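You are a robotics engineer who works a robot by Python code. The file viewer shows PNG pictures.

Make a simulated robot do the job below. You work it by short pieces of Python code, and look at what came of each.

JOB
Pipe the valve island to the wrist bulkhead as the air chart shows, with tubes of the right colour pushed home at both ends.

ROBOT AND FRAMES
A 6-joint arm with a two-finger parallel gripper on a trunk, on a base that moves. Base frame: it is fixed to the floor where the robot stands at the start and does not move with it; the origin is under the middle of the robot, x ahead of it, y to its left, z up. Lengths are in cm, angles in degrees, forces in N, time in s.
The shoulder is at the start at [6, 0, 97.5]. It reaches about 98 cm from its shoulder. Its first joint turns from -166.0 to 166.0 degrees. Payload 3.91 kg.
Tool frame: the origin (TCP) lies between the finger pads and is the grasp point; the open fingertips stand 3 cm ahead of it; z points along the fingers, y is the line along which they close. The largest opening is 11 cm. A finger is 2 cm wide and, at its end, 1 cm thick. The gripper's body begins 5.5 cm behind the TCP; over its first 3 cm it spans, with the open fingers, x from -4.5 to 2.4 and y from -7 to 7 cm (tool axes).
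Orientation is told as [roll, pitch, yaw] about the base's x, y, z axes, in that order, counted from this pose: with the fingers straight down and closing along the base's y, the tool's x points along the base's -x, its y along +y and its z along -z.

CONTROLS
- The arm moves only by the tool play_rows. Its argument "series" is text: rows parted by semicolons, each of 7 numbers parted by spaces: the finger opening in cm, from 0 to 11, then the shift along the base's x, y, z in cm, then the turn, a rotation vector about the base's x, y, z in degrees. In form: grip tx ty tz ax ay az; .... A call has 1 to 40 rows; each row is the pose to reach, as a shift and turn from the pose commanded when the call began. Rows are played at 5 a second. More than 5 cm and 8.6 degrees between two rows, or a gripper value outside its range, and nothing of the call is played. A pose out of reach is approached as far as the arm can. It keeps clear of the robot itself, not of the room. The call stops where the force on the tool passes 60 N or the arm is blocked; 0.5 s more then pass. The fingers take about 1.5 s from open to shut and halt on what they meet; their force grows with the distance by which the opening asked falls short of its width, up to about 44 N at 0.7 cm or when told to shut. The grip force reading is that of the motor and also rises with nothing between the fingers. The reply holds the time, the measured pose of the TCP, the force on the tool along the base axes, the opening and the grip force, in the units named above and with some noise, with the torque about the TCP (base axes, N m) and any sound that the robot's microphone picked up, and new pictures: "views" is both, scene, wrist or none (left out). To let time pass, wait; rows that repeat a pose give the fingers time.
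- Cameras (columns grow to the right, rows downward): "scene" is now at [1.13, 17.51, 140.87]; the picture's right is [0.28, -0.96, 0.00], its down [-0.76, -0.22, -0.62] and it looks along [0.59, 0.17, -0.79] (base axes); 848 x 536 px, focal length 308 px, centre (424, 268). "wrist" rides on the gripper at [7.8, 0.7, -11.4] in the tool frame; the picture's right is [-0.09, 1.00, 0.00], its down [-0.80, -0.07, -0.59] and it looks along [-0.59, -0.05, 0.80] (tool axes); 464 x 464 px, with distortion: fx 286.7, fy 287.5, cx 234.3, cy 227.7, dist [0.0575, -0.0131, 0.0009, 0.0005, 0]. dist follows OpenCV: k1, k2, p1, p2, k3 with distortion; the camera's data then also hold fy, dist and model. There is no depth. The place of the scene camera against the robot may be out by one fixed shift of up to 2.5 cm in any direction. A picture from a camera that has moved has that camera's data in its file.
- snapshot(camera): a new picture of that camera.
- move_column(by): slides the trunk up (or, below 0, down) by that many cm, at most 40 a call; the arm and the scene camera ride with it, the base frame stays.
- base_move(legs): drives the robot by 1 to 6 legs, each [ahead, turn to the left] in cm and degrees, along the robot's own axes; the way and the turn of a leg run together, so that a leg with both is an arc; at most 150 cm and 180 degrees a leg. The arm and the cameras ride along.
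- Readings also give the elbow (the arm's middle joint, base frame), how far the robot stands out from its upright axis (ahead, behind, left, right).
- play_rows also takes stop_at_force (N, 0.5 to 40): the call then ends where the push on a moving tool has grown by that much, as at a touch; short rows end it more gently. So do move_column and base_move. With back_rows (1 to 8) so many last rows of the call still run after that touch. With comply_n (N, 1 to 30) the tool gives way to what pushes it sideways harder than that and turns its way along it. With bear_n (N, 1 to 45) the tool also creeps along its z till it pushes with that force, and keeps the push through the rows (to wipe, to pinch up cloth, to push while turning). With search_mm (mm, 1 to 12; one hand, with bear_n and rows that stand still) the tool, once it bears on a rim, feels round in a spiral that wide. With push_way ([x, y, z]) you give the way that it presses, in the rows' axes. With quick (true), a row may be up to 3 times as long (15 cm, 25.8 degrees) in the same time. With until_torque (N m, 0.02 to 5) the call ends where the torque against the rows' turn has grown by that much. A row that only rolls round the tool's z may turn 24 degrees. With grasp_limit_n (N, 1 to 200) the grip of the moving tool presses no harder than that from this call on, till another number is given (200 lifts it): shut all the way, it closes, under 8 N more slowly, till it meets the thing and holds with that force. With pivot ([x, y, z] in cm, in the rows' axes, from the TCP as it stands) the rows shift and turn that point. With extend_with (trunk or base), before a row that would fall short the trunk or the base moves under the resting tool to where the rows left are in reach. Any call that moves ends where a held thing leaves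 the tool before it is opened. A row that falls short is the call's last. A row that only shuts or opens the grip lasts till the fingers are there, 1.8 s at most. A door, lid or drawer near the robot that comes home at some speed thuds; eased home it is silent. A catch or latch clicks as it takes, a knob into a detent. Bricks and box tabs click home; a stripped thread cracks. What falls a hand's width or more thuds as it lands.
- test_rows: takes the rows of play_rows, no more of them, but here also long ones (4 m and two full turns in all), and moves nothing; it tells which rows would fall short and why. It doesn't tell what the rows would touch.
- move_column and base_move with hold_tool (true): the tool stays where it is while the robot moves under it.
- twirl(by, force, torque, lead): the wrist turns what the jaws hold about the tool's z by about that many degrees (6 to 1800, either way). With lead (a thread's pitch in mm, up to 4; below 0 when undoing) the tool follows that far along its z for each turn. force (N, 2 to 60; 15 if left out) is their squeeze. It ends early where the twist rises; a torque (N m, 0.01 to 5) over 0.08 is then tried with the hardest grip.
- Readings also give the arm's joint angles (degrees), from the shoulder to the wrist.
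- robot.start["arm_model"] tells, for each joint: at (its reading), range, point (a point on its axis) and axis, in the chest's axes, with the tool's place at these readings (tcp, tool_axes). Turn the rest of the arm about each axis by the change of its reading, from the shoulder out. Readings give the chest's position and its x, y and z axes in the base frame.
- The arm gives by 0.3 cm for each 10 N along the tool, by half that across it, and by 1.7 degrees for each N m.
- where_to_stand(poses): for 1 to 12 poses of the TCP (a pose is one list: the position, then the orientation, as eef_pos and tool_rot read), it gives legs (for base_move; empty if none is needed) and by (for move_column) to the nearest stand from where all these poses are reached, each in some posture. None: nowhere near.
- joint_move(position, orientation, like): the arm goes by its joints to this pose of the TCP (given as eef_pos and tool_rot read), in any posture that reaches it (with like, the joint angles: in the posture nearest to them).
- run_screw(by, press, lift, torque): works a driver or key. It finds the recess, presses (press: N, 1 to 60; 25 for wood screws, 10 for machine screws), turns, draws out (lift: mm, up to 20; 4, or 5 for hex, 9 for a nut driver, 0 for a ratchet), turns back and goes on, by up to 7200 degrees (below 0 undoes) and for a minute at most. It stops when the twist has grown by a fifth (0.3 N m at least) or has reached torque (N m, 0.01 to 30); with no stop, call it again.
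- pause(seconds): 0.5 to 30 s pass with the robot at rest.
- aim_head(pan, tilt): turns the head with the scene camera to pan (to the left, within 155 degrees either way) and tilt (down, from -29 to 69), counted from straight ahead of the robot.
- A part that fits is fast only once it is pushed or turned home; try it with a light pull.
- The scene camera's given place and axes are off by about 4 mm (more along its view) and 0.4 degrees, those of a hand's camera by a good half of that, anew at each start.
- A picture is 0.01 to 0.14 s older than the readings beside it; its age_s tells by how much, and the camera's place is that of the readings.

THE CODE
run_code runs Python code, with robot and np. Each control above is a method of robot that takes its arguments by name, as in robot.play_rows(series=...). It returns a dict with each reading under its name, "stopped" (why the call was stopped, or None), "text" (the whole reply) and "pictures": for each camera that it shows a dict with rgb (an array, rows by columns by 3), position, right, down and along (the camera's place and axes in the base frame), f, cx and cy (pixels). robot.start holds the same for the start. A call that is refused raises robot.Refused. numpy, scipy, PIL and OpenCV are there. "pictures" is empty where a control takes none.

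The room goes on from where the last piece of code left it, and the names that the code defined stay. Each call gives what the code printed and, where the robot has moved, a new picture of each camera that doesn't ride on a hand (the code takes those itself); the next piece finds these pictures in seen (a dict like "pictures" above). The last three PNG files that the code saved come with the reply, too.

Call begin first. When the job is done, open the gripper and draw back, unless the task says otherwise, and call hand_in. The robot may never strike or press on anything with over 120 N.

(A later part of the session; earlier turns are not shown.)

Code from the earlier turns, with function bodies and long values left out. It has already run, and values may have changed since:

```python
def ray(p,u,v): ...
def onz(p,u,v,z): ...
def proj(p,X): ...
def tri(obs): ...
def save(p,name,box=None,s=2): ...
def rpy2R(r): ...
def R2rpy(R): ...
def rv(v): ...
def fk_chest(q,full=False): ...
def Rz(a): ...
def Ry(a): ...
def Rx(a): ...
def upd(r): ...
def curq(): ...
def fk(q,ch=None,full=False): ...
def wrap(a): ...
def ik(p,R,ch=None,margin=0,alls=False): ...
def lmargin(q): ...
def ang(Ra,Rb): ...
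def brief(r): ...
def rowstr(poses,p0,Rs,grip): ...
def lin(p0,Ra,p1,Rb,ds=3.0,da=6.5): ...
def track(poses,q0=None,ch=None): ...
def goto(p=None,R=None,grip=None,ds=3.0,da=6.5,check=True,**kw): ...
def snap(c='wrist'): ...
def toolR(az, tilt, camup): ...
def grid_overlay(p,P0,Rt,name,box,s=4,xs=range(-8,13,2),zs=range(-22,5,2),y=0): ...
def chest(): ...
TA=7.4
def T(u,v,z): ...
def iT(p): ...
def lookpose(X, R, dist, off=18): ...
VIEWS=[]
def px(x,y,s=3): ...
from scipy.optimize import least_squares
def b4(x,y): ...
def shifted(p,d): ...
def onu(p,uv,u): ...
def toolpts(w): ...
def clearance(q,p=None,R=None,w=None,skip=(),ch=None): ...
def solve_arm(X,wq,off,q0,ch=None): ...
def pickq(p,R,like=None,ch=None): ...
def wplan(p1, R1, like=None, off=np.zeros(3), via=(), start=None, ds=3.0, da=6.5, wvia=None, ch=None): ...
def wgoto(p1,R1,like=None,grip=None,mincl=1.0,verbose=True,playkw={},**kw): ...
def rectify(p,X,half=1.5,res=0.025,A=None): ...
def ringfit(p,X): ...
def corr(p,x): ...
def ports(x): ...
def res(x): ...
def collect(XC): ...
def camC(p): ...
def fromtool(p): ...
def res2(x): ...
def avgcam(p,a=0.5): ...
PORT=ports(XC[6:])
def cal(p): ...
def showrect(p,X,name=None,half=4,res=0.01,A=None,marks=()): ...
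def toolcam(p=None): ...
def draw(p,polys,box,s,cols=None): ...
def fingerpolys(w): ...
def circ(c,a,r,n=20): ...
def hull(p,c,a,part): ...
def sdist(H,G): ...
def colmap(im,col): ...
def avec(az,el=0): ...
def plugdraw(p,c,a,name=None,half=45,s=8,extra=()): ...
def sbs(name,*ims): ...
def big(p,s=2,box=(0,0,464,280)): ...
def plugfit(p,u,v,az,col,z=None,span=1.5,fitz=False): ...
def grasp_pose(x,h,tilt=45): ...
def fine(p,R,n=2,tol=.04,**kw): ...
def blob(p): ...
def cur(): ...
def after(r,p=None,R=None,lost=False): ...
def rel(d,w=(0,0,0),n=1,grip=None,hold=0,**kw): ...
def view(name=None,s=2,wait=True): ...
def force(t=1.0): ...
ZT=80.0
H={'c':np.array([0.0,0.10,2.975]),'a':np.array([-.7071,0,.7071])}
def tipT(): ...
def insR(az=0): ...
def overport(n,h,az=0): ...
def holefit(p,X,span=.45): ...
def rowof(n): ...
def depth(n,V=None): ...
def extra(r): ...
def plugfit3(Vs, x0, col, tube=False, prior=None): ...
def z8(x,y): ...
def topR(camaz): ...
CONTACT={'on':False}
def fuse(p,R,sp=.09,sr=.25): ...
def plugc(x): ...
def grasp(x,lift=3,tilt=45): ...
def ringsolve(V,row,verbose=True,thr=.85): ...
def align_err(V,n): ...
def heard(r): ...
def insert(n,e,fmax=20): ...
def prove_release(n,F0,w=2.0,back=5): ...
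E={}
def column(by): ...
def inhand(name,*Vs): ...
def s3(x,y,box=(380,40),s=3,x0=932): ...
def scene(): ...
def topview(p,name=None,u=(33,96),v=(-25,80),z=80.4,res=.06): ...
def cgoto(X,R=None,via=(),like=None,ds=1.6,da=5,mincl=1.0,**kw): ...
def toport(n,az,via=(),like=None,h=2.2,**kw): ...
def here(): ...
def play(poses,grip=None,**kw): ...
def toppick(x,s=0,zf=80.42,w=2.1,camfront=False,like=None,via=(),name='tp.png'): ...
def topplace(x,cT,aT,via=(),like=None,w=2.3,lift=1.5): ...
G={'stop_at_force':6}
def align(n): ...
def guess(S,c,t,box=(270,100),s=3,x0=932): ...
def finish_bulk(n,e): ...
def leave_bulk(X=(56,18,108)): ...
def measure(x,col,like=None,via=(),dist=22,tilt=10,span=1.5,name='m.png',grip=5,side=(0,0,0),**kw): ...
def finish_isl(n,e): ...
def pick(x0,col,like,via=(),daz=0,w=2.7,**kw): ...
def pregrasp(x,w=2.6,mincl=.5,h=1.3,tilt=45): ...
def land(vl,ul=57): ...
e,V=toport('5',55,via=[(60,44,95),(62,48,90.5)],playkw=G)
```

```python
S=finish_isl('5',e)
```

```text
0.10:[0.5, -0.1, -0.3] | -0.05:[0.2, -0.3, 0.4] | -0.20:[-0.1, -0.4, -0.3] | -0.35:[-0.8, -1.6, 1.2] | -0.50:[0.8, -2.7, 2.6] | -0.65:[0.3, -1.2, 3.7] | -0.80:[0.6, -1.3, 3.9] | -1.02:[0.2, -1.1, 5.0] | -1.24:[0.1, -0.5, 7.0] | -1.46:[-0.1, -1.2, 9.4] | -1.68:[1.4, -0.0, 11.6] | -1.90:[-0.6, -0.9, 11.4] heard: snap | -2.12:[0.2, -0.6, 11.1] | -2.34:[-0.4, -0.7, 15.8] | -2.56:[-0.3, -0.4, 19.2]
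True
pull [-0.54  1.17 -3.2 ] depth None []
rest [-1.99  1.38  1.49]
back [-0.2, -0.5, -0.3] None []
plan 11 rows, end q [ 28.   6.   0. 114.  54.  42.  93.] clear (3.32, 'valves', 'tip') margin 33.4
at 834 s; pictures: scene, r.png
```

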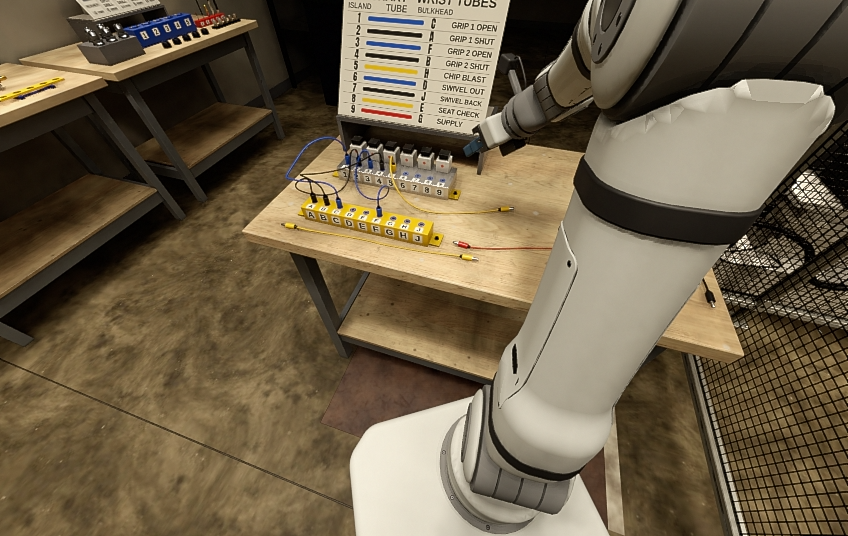

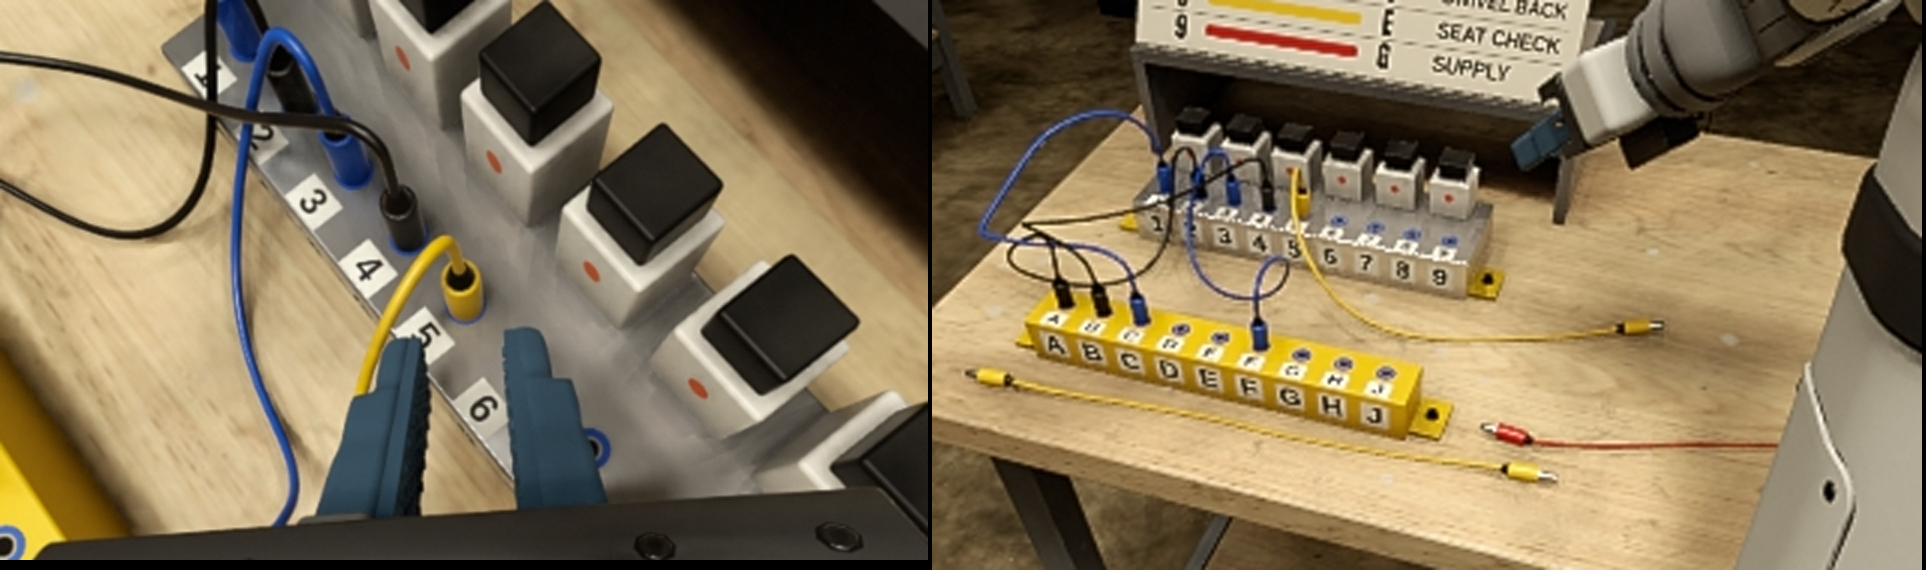

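```python
x0=guess(S,(1636,327),(1663,325));print(x0)
pick([x0[0],x0[1],-72],'yellow',[0,0,0,0,0,50,110],via=[T(58,22,97)])
```

```text
[ 60.13  21.09 -65.98]
plan 12 rows, end q [ 20.  25.   0.  94. -11.  61.  90.] clear (6.61, 'table', 'tip') margin 35.5
fit [ 60.15  21.29 -64.68] 0.95
(3.41, 'table', 'cam')
plan 7 rows, end q [  8.  30.   0. 104. -55.  60. 125.] clear (1.3, 'table', 'tip') margin 42.7
touch at -0.07 F 2.5
width 1.15 gf 43.8 F [0.77, 0.31, 1.22]
in hand [0.07 0.1  2.9 ] [-0.71  0.    0.71] s 0.58
width 1.15 ['stops so far: 1, the hardest at 64 N']
at 848 s; pictures: scene, m.png, p.png, i.png
```

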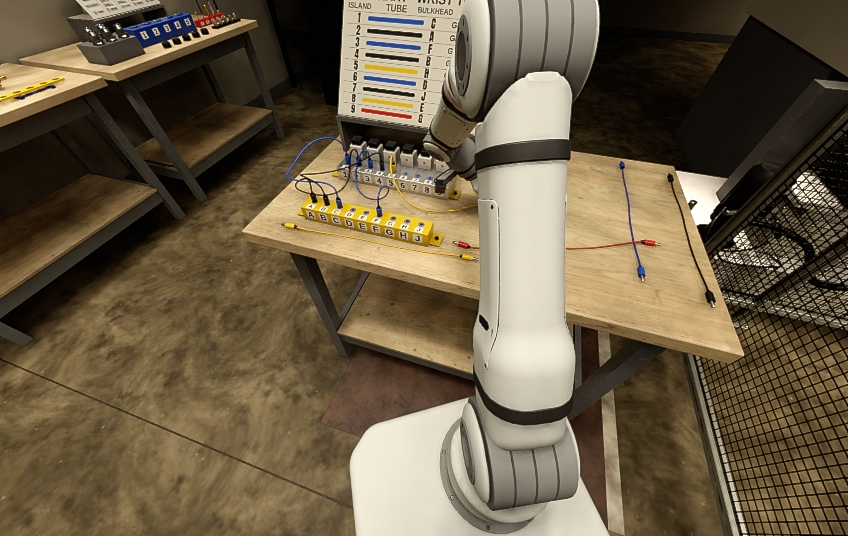

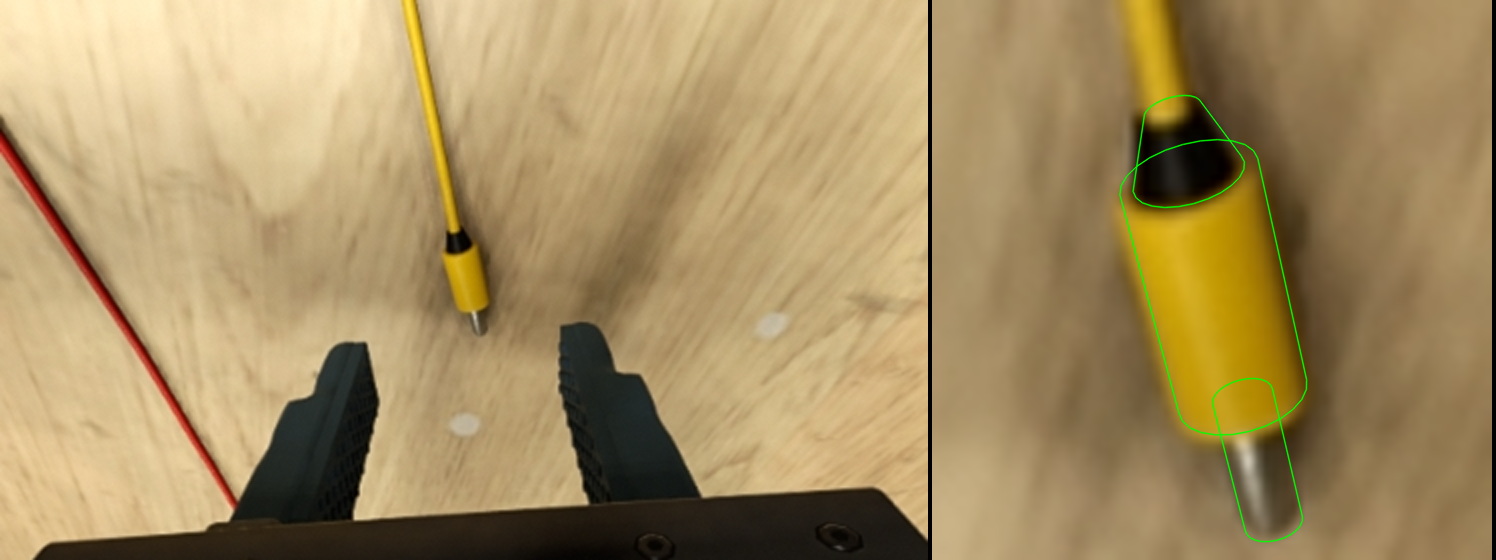

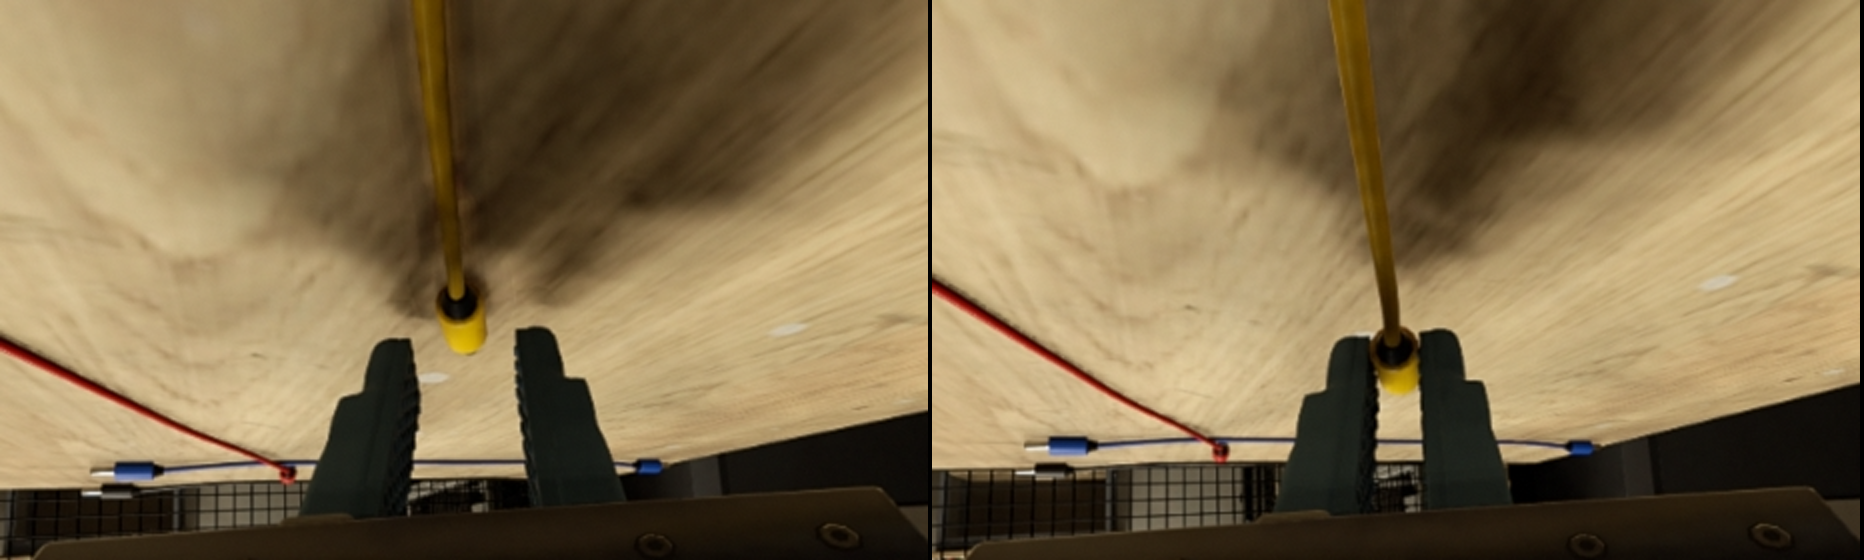

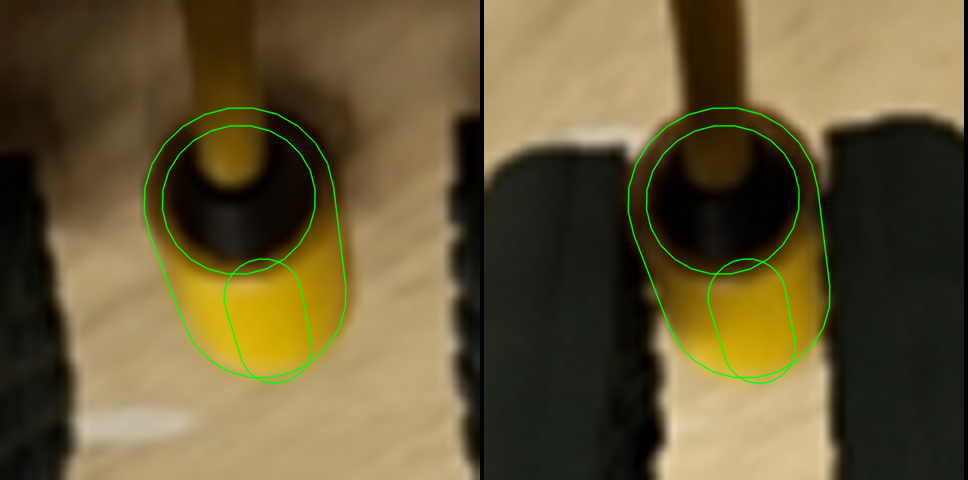

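```python
R=insR(0)
cgoto((44,45,98),R,via=[(60,22,92),(55,28,97),(48,37,99)],like=[0,0,0,0,110,-45,110],ds=2,playkw=G);V1_=view()
e,V=toport('H',0,via=[(43.5,43,93)],playkw=G);sbs('w.png',big(V1_))
```

```text
plan 35 rows, end q [-22.   0.   0. 119. 126. -45.  89.] clear (3.66, 'table', 'tip') margin 11.1
plan 8 rows, end q [-18.   5.   0. 130. 108. -35. 109.] clear (3.92, 'bulk', 'tip') margin 16.5
t=869.1 p=[36.7, 47.12, 90.77] rot=[0.2, 45.2, -172.4] F=[-0.1, 0.6, 0.3] mF=None T=[-0.01, 0.02, 0.0] w=1.15 gf=43.8 q=[-18.3, 5.0, 0.0, 130.8, 107.1, -35.2, 110.1] stop=None
rings DE shift [ 0.07  0.03 -0.31] rot [-0.02 -0.    0.04] res 0.02
by rings [-0.06 -0.03 -1.9 ] by hole (array([-0.07,  0.  , -1.9 ]), 0.94)
at 870 s; pictures: scene, r.png, w.png
```

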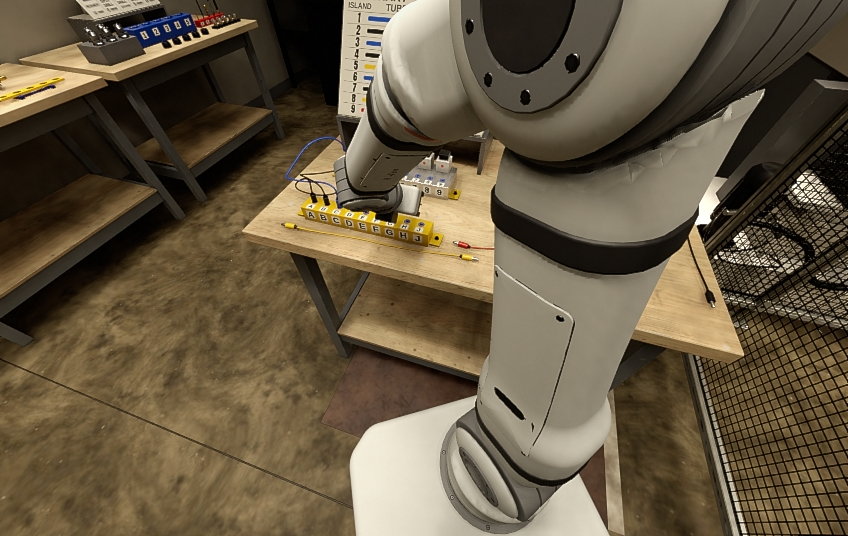

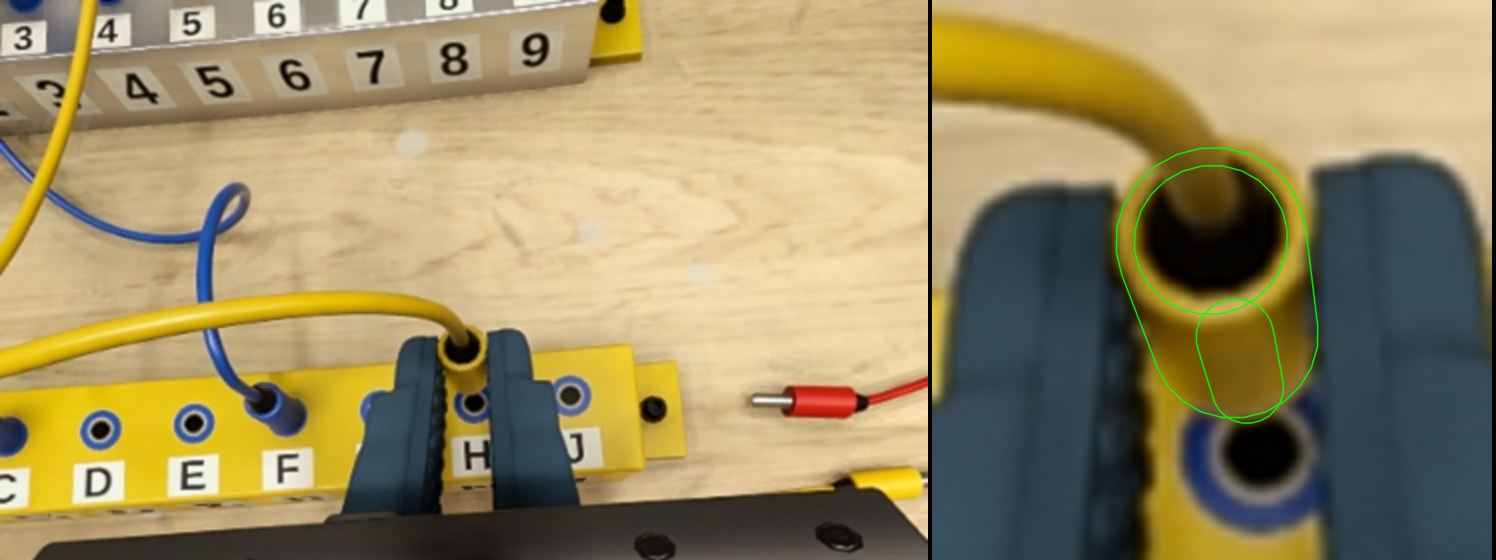

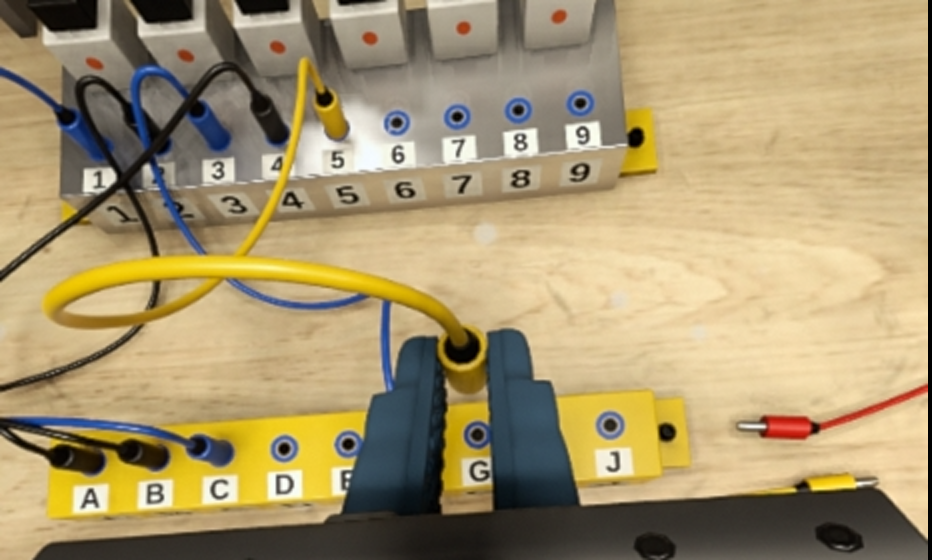

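```python
def ringsolve(V,row,verbose=True,thr=.85):
    ob=[]
    for n in row:
        f=ringfit(V,PORT[n])
        if f and f[1]>thr and np.linalg.norm(f[0]-PORT[n])<.6: ob.append((n,f[2],f[1]))
    if len(ob)<2: return None,ob
    tip=V['tcp']+V['R']@tipT()
    def mk(x):
        q=dict(V);Rr=rv(x[3:]);q['position']=tip+Rr@(V['position']-tip)+x[:3];q['right'],q['down'],q['along']=(Rr@camC(V)).T;return q
    wz=.15 if CONTACT['on'] else 1.8
    def f(x): return np.concatenate([proj(mk(x),PORT[n])[0]-uv for n,uv,_ in ob]+[x[:3]*[.15,.15,wz] if CONTACT['on'] else x[:3]*[1,1,wz],x[3:]*.6])
    so=least_squares(f,np.zeros(6),loss='soft_l1',f_scale=.3);ringsolve.cam=mk(so.x)
    if verbose: print('rings',''.join(n for n,_,s_ in ob),'shift',iT(so.x[:3]),'rot',iT(so.x[3:]),'res',np.abs(so.fun[:-6]).max().round(2))
    return so.x[:3],ob
e,V=align('H');finish_bulk('H',e)
```

```text
rings DE shift [ 0.02 -0.05 -0.08] rot [-0.34  0.   -0.01] res 0.1
by rings [-0.02  0.05 -2.12] by hole (array([-0.02, -0.  , -2.12]), 0.95)
0.10:[0.2, -0.1, 0.1] | -0.05:[0.2, 0.2, -0.2] | -0.20:[0.3, 0.6, 0.5] | -0.35:[-0.3, -0.1, 0.3] | -0.50:[0.4, -0.3, 1.2] | -0.65:[0.9, 0.2, 3.4] | -0.80:[0.6, -0.2, 4.4] | -1.02:[0.7, -0.5, 3.8] | -1.24:[0.1, -0.3, 6.0] d=1.07 | -1.46:[1.1, -0.9, 9.2] d=1.18 | -1.68:[0.9, -1.1, 12.2] d=1.27 | -1.90:[0.6, -1.2, 10.3] d=1.59 heard: snap | -2.12:[0.4, -1.6, 13.5] d=1.66 | -2.34:[0.8, -1.4, 17.4] d=1.66 | -2.56:[0.4, -0.3, 23.5]
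True
pull [-1.01  3.63 -4.26] depth [-0.06 -0.02  1.64] []
rest [-3.21  1.85  3.71]
back [0.3, 0.3, -0.2] None []
plan 10 rows, end q [-36.  -4.   0. 116. 130. -60.  92.] clear (5.41, 'bulk', 'tip') margin 12.8
at 899 s; pictures: scene, r.png
```

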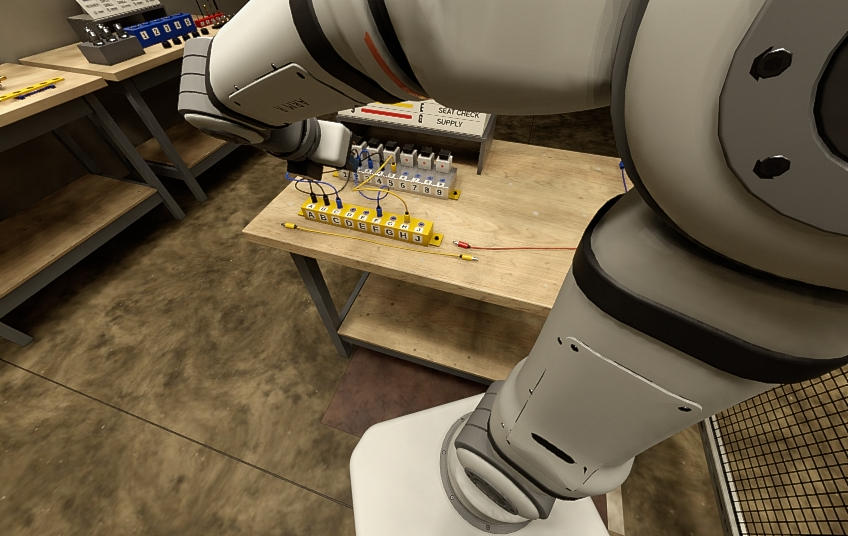

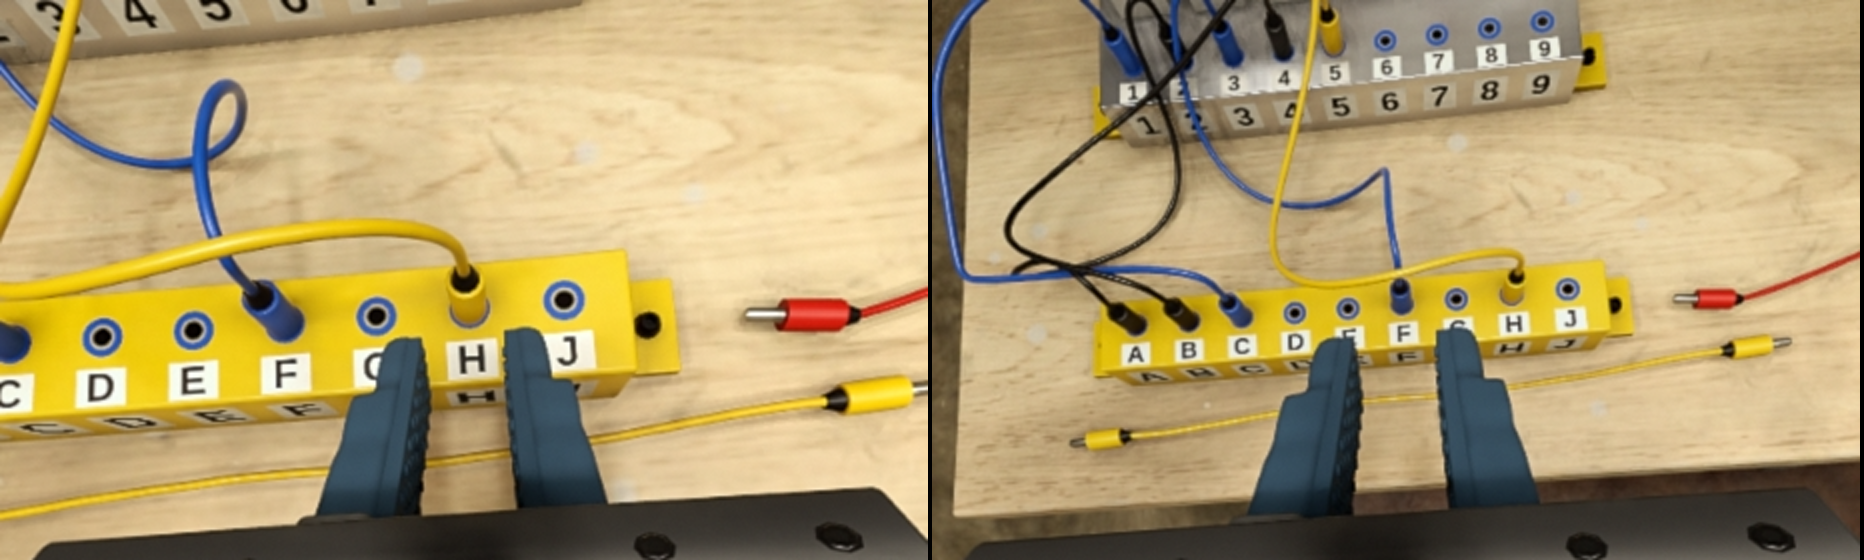

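```python
leave_bulk((60,14,106));S=scene()
x0=E['bvf'].copy()
for t in(25,30,35):
    R=toolR(TA+x0[2],t,False);p=lookpose(plugc(x0),R,21,off=16);print(t,ik(p,R)[:1])
p,R=grasp_pose(x0,0);print(ik(p,R))
R=toolR(TA,10,False);wgoto(lookpose(T(58,-8,80.5),R,32,off=18),R,grip=11);V=view()
topview(V,'t.png',u=(36,80),v=(-25,25),z=80.4,res=.04);
```

```text
plan 38 rows, end q [33. 18.  0. 78.  0. 79. -0.] clear (18.17, 'chart1', 'tip') margin 15.7
25 []
30 [array([ 50.51,  65.82,   0.  ,  24.81,   9.24,  60.68, -18.7 ])]
35 [array([ 50.98,  58.08,   0.  ,  42.29,  13.14,  46.53, -22.93])]
[array([ 51.11,  60.  ,   0.  ,  49.68,  25.08,  28.89, -34.34]), array([  51.11,   60.  ,    0.  ,   49.68, -154.92,  -28.89,  145.66])]
plan 9 rows, end q [ 59.  13.   0.  96.   5.  62. -29.] clear (15.67, 'table', 'tip') margin 37.9
at 911 s; pictures: scene, t.png
```

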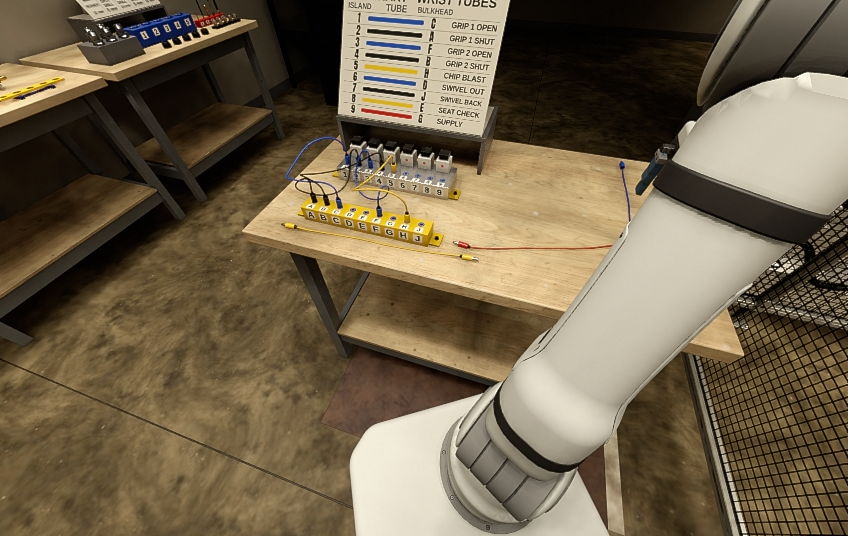

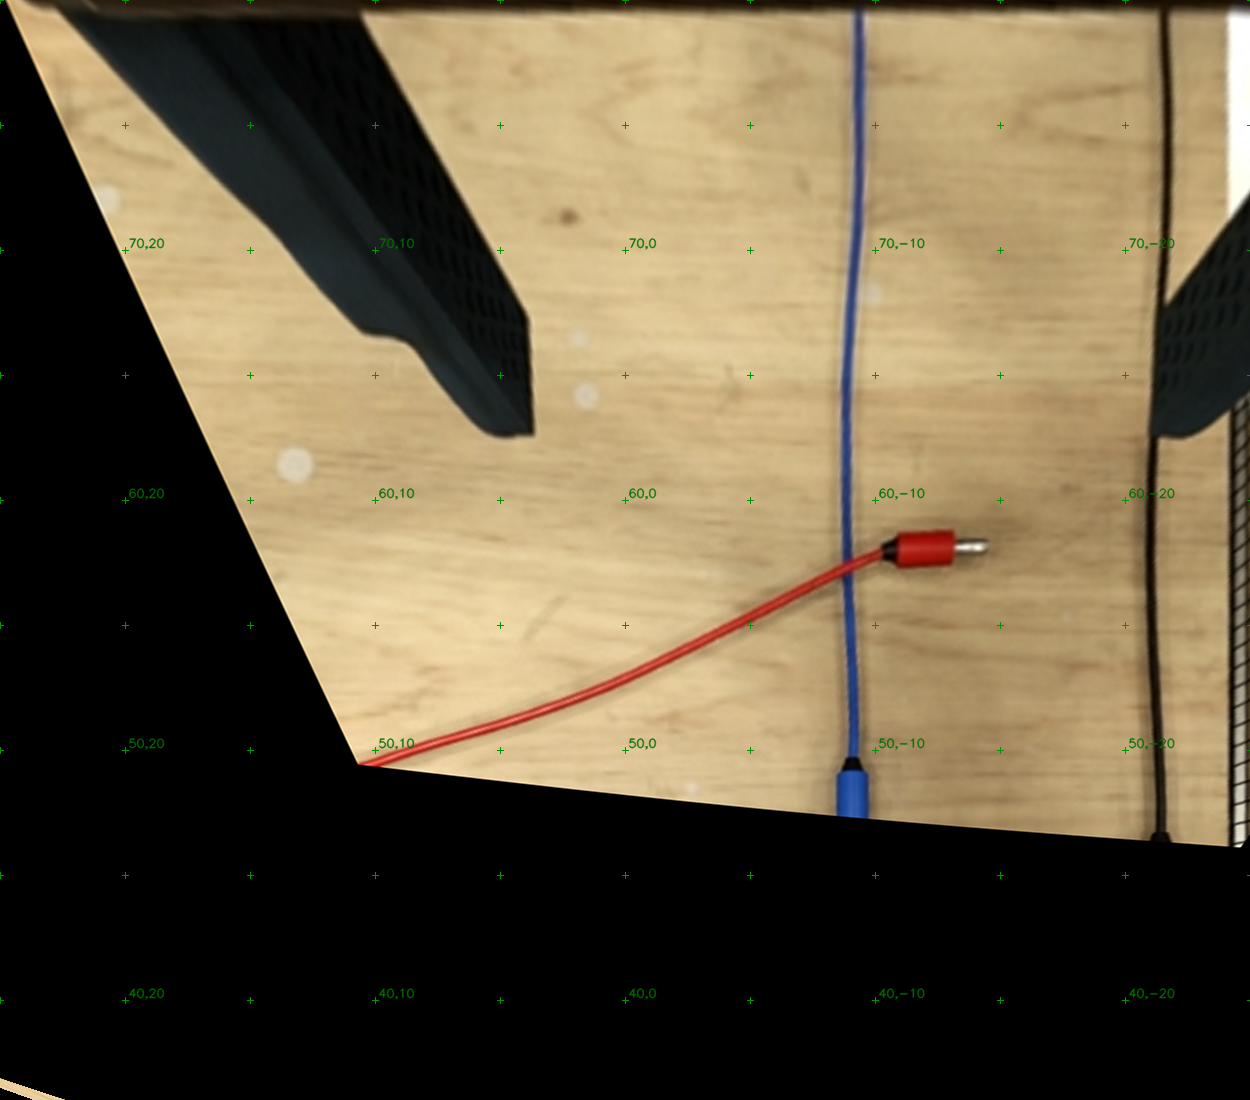

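```python
def measure(x,col,like=None,via=(),dist=22,tilt=10,span=1.5,name='m.png',grip=5,side=(0,0,0),off=16,**kw):
    R=toolR(TA+x[2],tilt,False);p=lookpose(plugc(x),R,dist,off=off)+T(*side)
    wgoto(p,R,like=like,via=via,grip=grip,mincl=1.0,**kw)
    V=view();x,sc=plugfit(V,*x,col,z=ZT+.62,span=span);print('fit',x,round(sc,2))
    sbs(name,big(V),plugdraw(V,plugc(x),avec(x[2]),half=35));return x,sc
R=toolR(TA+x0[2],34,False);print(ik(lookpose(plugc(x0),R,20,off=22),R))
pick(x0,'blue',[0,0,0,0,10,50,-20],via=[T(78,-9,94)],tilt=34,dist=20,off=22)
```

```text
[array([ 50.44,  68.97,   0.  ,  18.38,  10.34,  60.12, -18.7 ])]
plan 14 rows, end q [ 50.  69.   0.  18.  10.  60. -19.] clear (5.79, 'table', 'tip') margin 16.4
fit [90.82 -8.91 -1.36] 0.94
(3.42, 'table', 'cam')
plan 4 rows, end q [ 51.  59.   0.  49.  24.  30. -33.] clear (1.3, 'table', 'tip') margin 24.8
touch at -0.07 F 2.2
width 1.15 gf 43.8 F [-0.29, -0.29, 0.83]
in hand [0.08 0.1  2.89] [-0.71  0.    0.71] s 0.57
width 1.15 ['stops so far: 1, the hardest at 64 N']
at 924 s; pictures: scene, m.png, p.png, i.png
```

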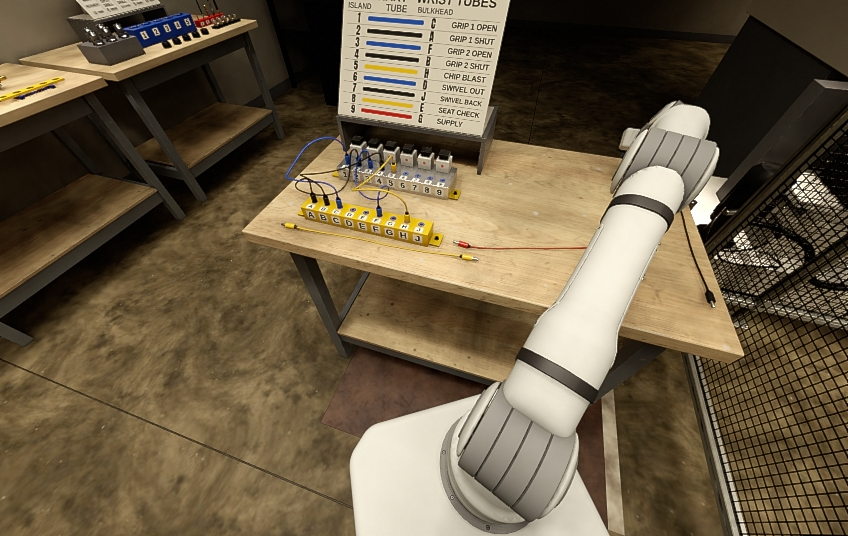

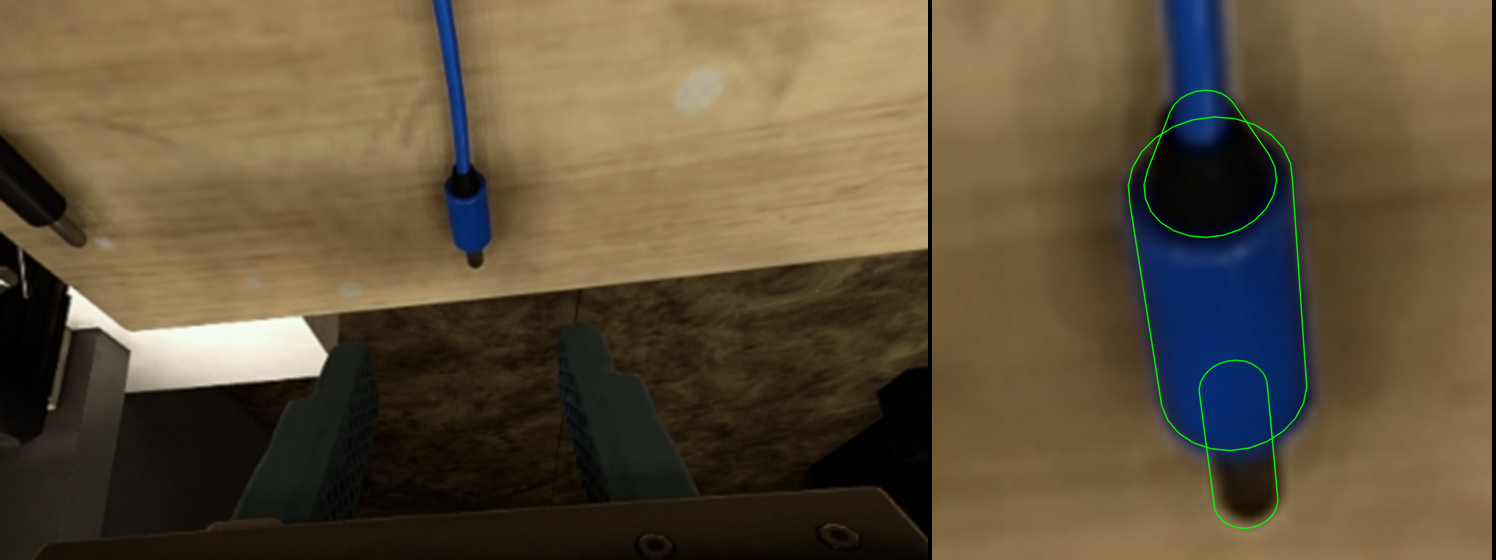

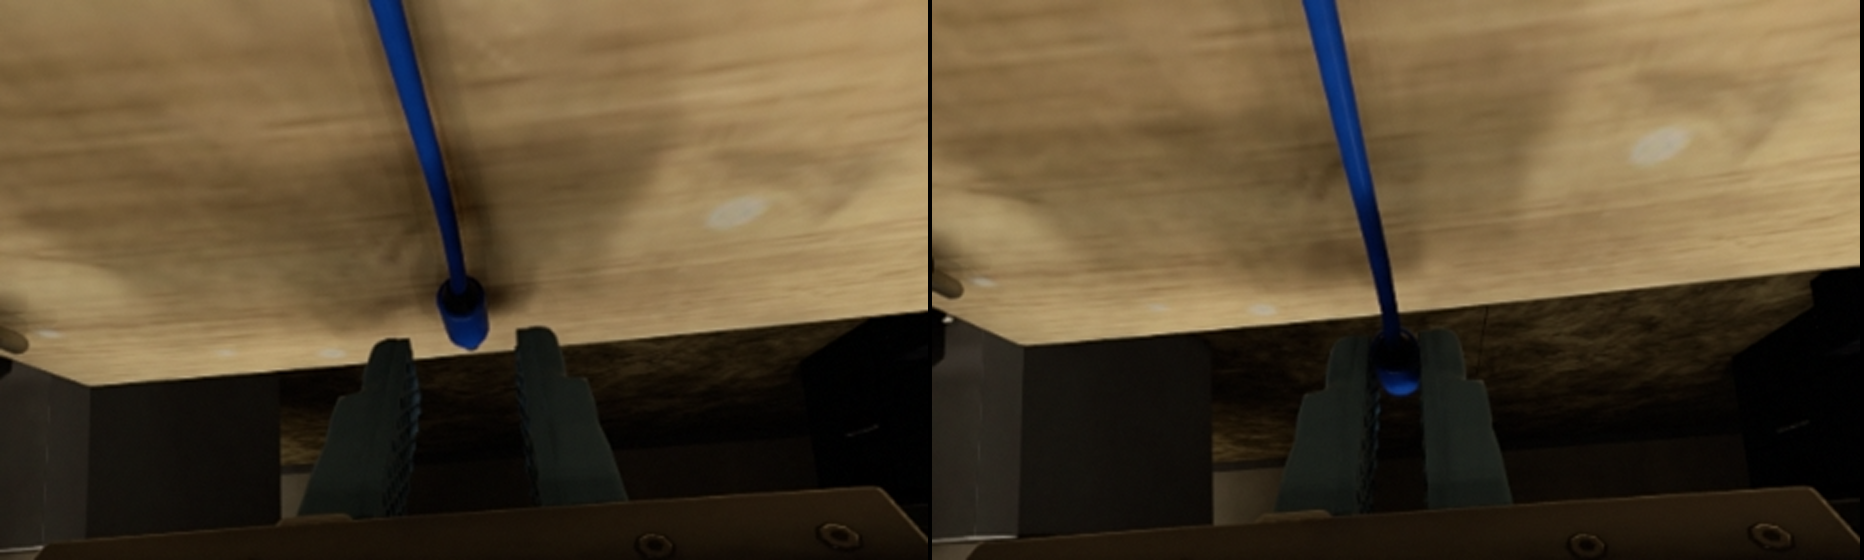

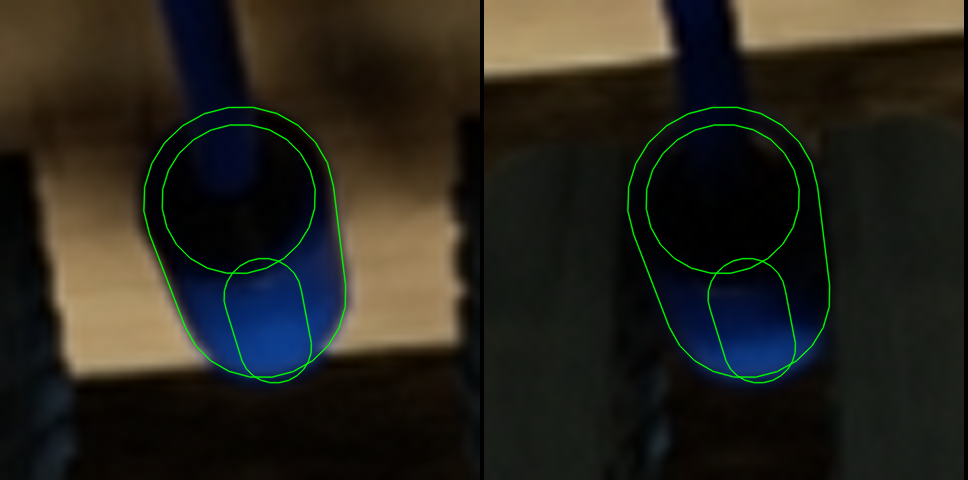

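```python
cgoto((59,10.5,120.5),insR(55),via=[(85,-8,92),(74,-7,103),(64,-4,114),(60,4,120)],like=[0,0,0,0,50,60,110],ds=1.6,mincl=1.5)
upd(robot.pause(seconds=3));V=view();S=scene()
sbs('r.png',big(V),big(S,3,(380,40,680,300)))
```

```text
plan 40 rows, end q [ 54.  11.   0.  71.  43.  86. 105.] clear (4.12, 'table', 'tip') margin 28.9
at 937 s; pictures: scene, r.png
```

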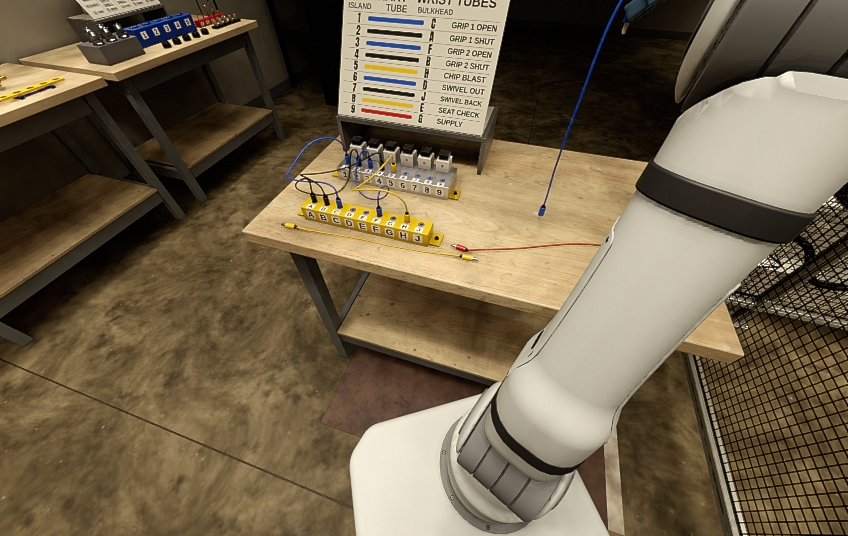

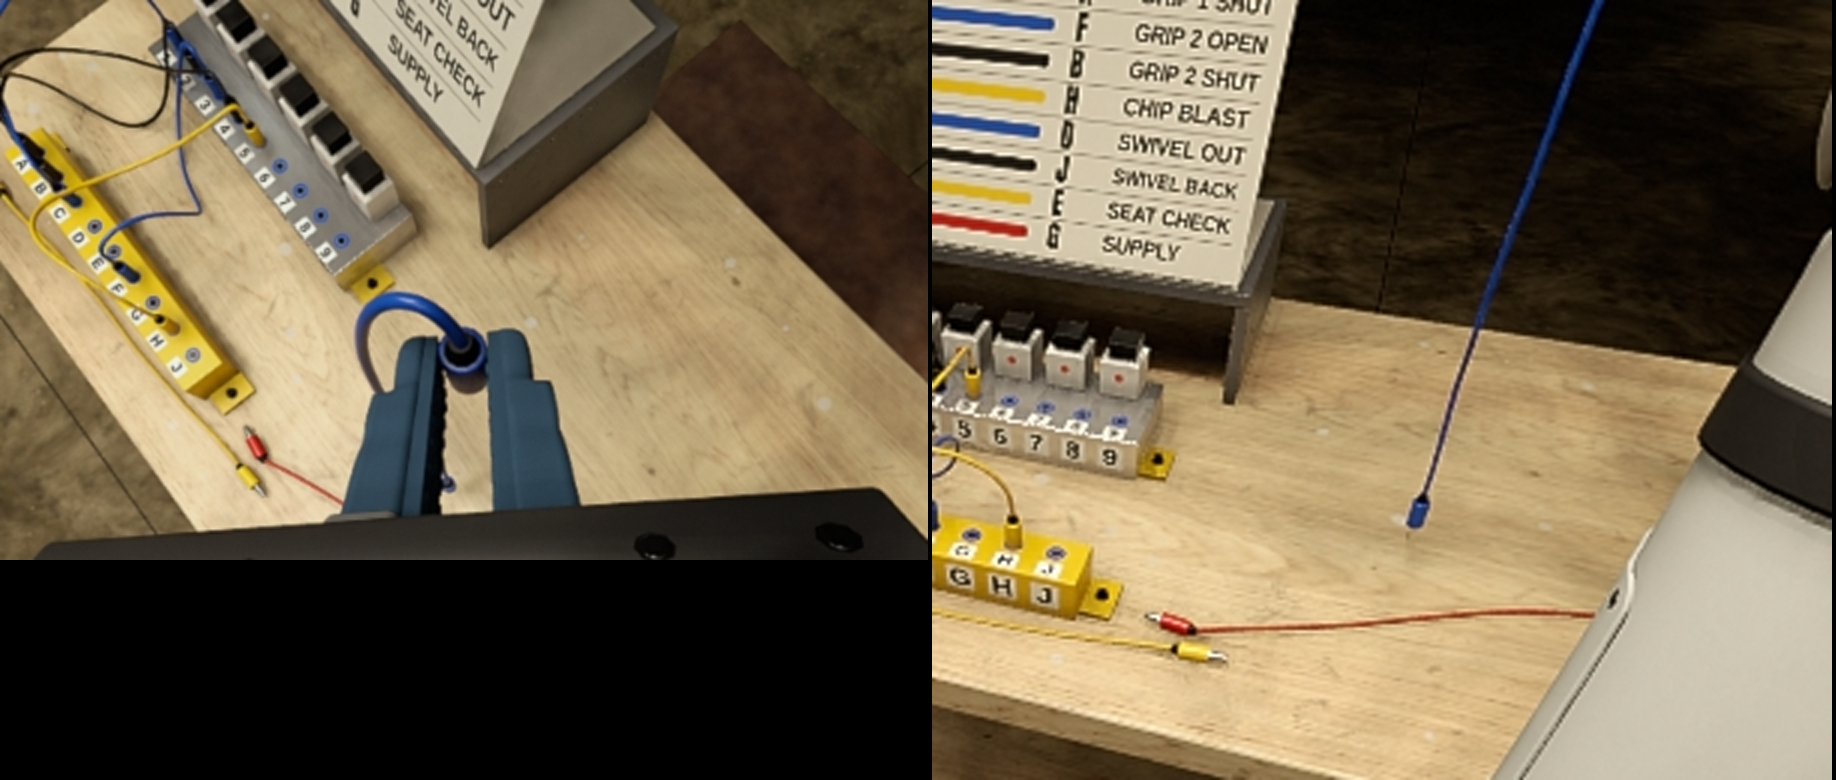

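```python
def land_simple(ug,vg):
    cgoto((ug,vg,120.5),ds=1);upd(robot.pause(seconds=2))
    cgoto((ug-3,vg+10.5,113),via=[(ug,vg+.5,117),(ug-1,vg+3.5,115)],ds=1)
    cgoto((57,vg+24,101),via=[(56,vg+18,107.5)],ds=1.3);S3=scene();save(S3,'s.png',box=(270,100,640,290),s=3.5)
land_simple(61.5,12.5)
e,V=toport('6',55,via=[(59.5,40,95),(62,44.5,90.5)],playkw=G)
```

```text
plan 4 rows, end q [ 51.  14.   0.  68.  43.  85. 108.] clear (21.3, 'table', 'arm') margin 29.4
plan 16 rows, end q [ 39.   4.   0.  91.  43.  66. 108.] clear (20.28, 'chart2', 'tip') margin 31.7
plan 15 rows, end q [ 21.   6.   0. 108.  48.  41. 107.] clear (13.97, 'valves', 'tip') margin 38.8
plan 15 rows, end q [  9.  25.   0. 102.  61.  25.  99.] clear (2.09, 'valves', 'tip') margin 38.8
t=955.7 p=[54.84, 54.46, 90.69] rot=[-0.1, 44.7, -117.7] F=[-0.1, 0.1, -0.3] mF=None T=[-0.01, 0.02, -0.01] w=1.15 gf=44.0 q=[8.9, 24.6, 0.0, 102.0, 60.2, 25.0, 99.0] stop=None
no rings
by rings [-0.02  0.01 -2.19] by hole (array([ 0.1 ,  0.04, -2.19]), 0.94)
no rings
by rings [-0.08  0.01 -2.18] by hole (array([ 0.  ,  0.03, -2.18]), 0.94)
at 958 s; pictures: scene, s.png, r.png
```

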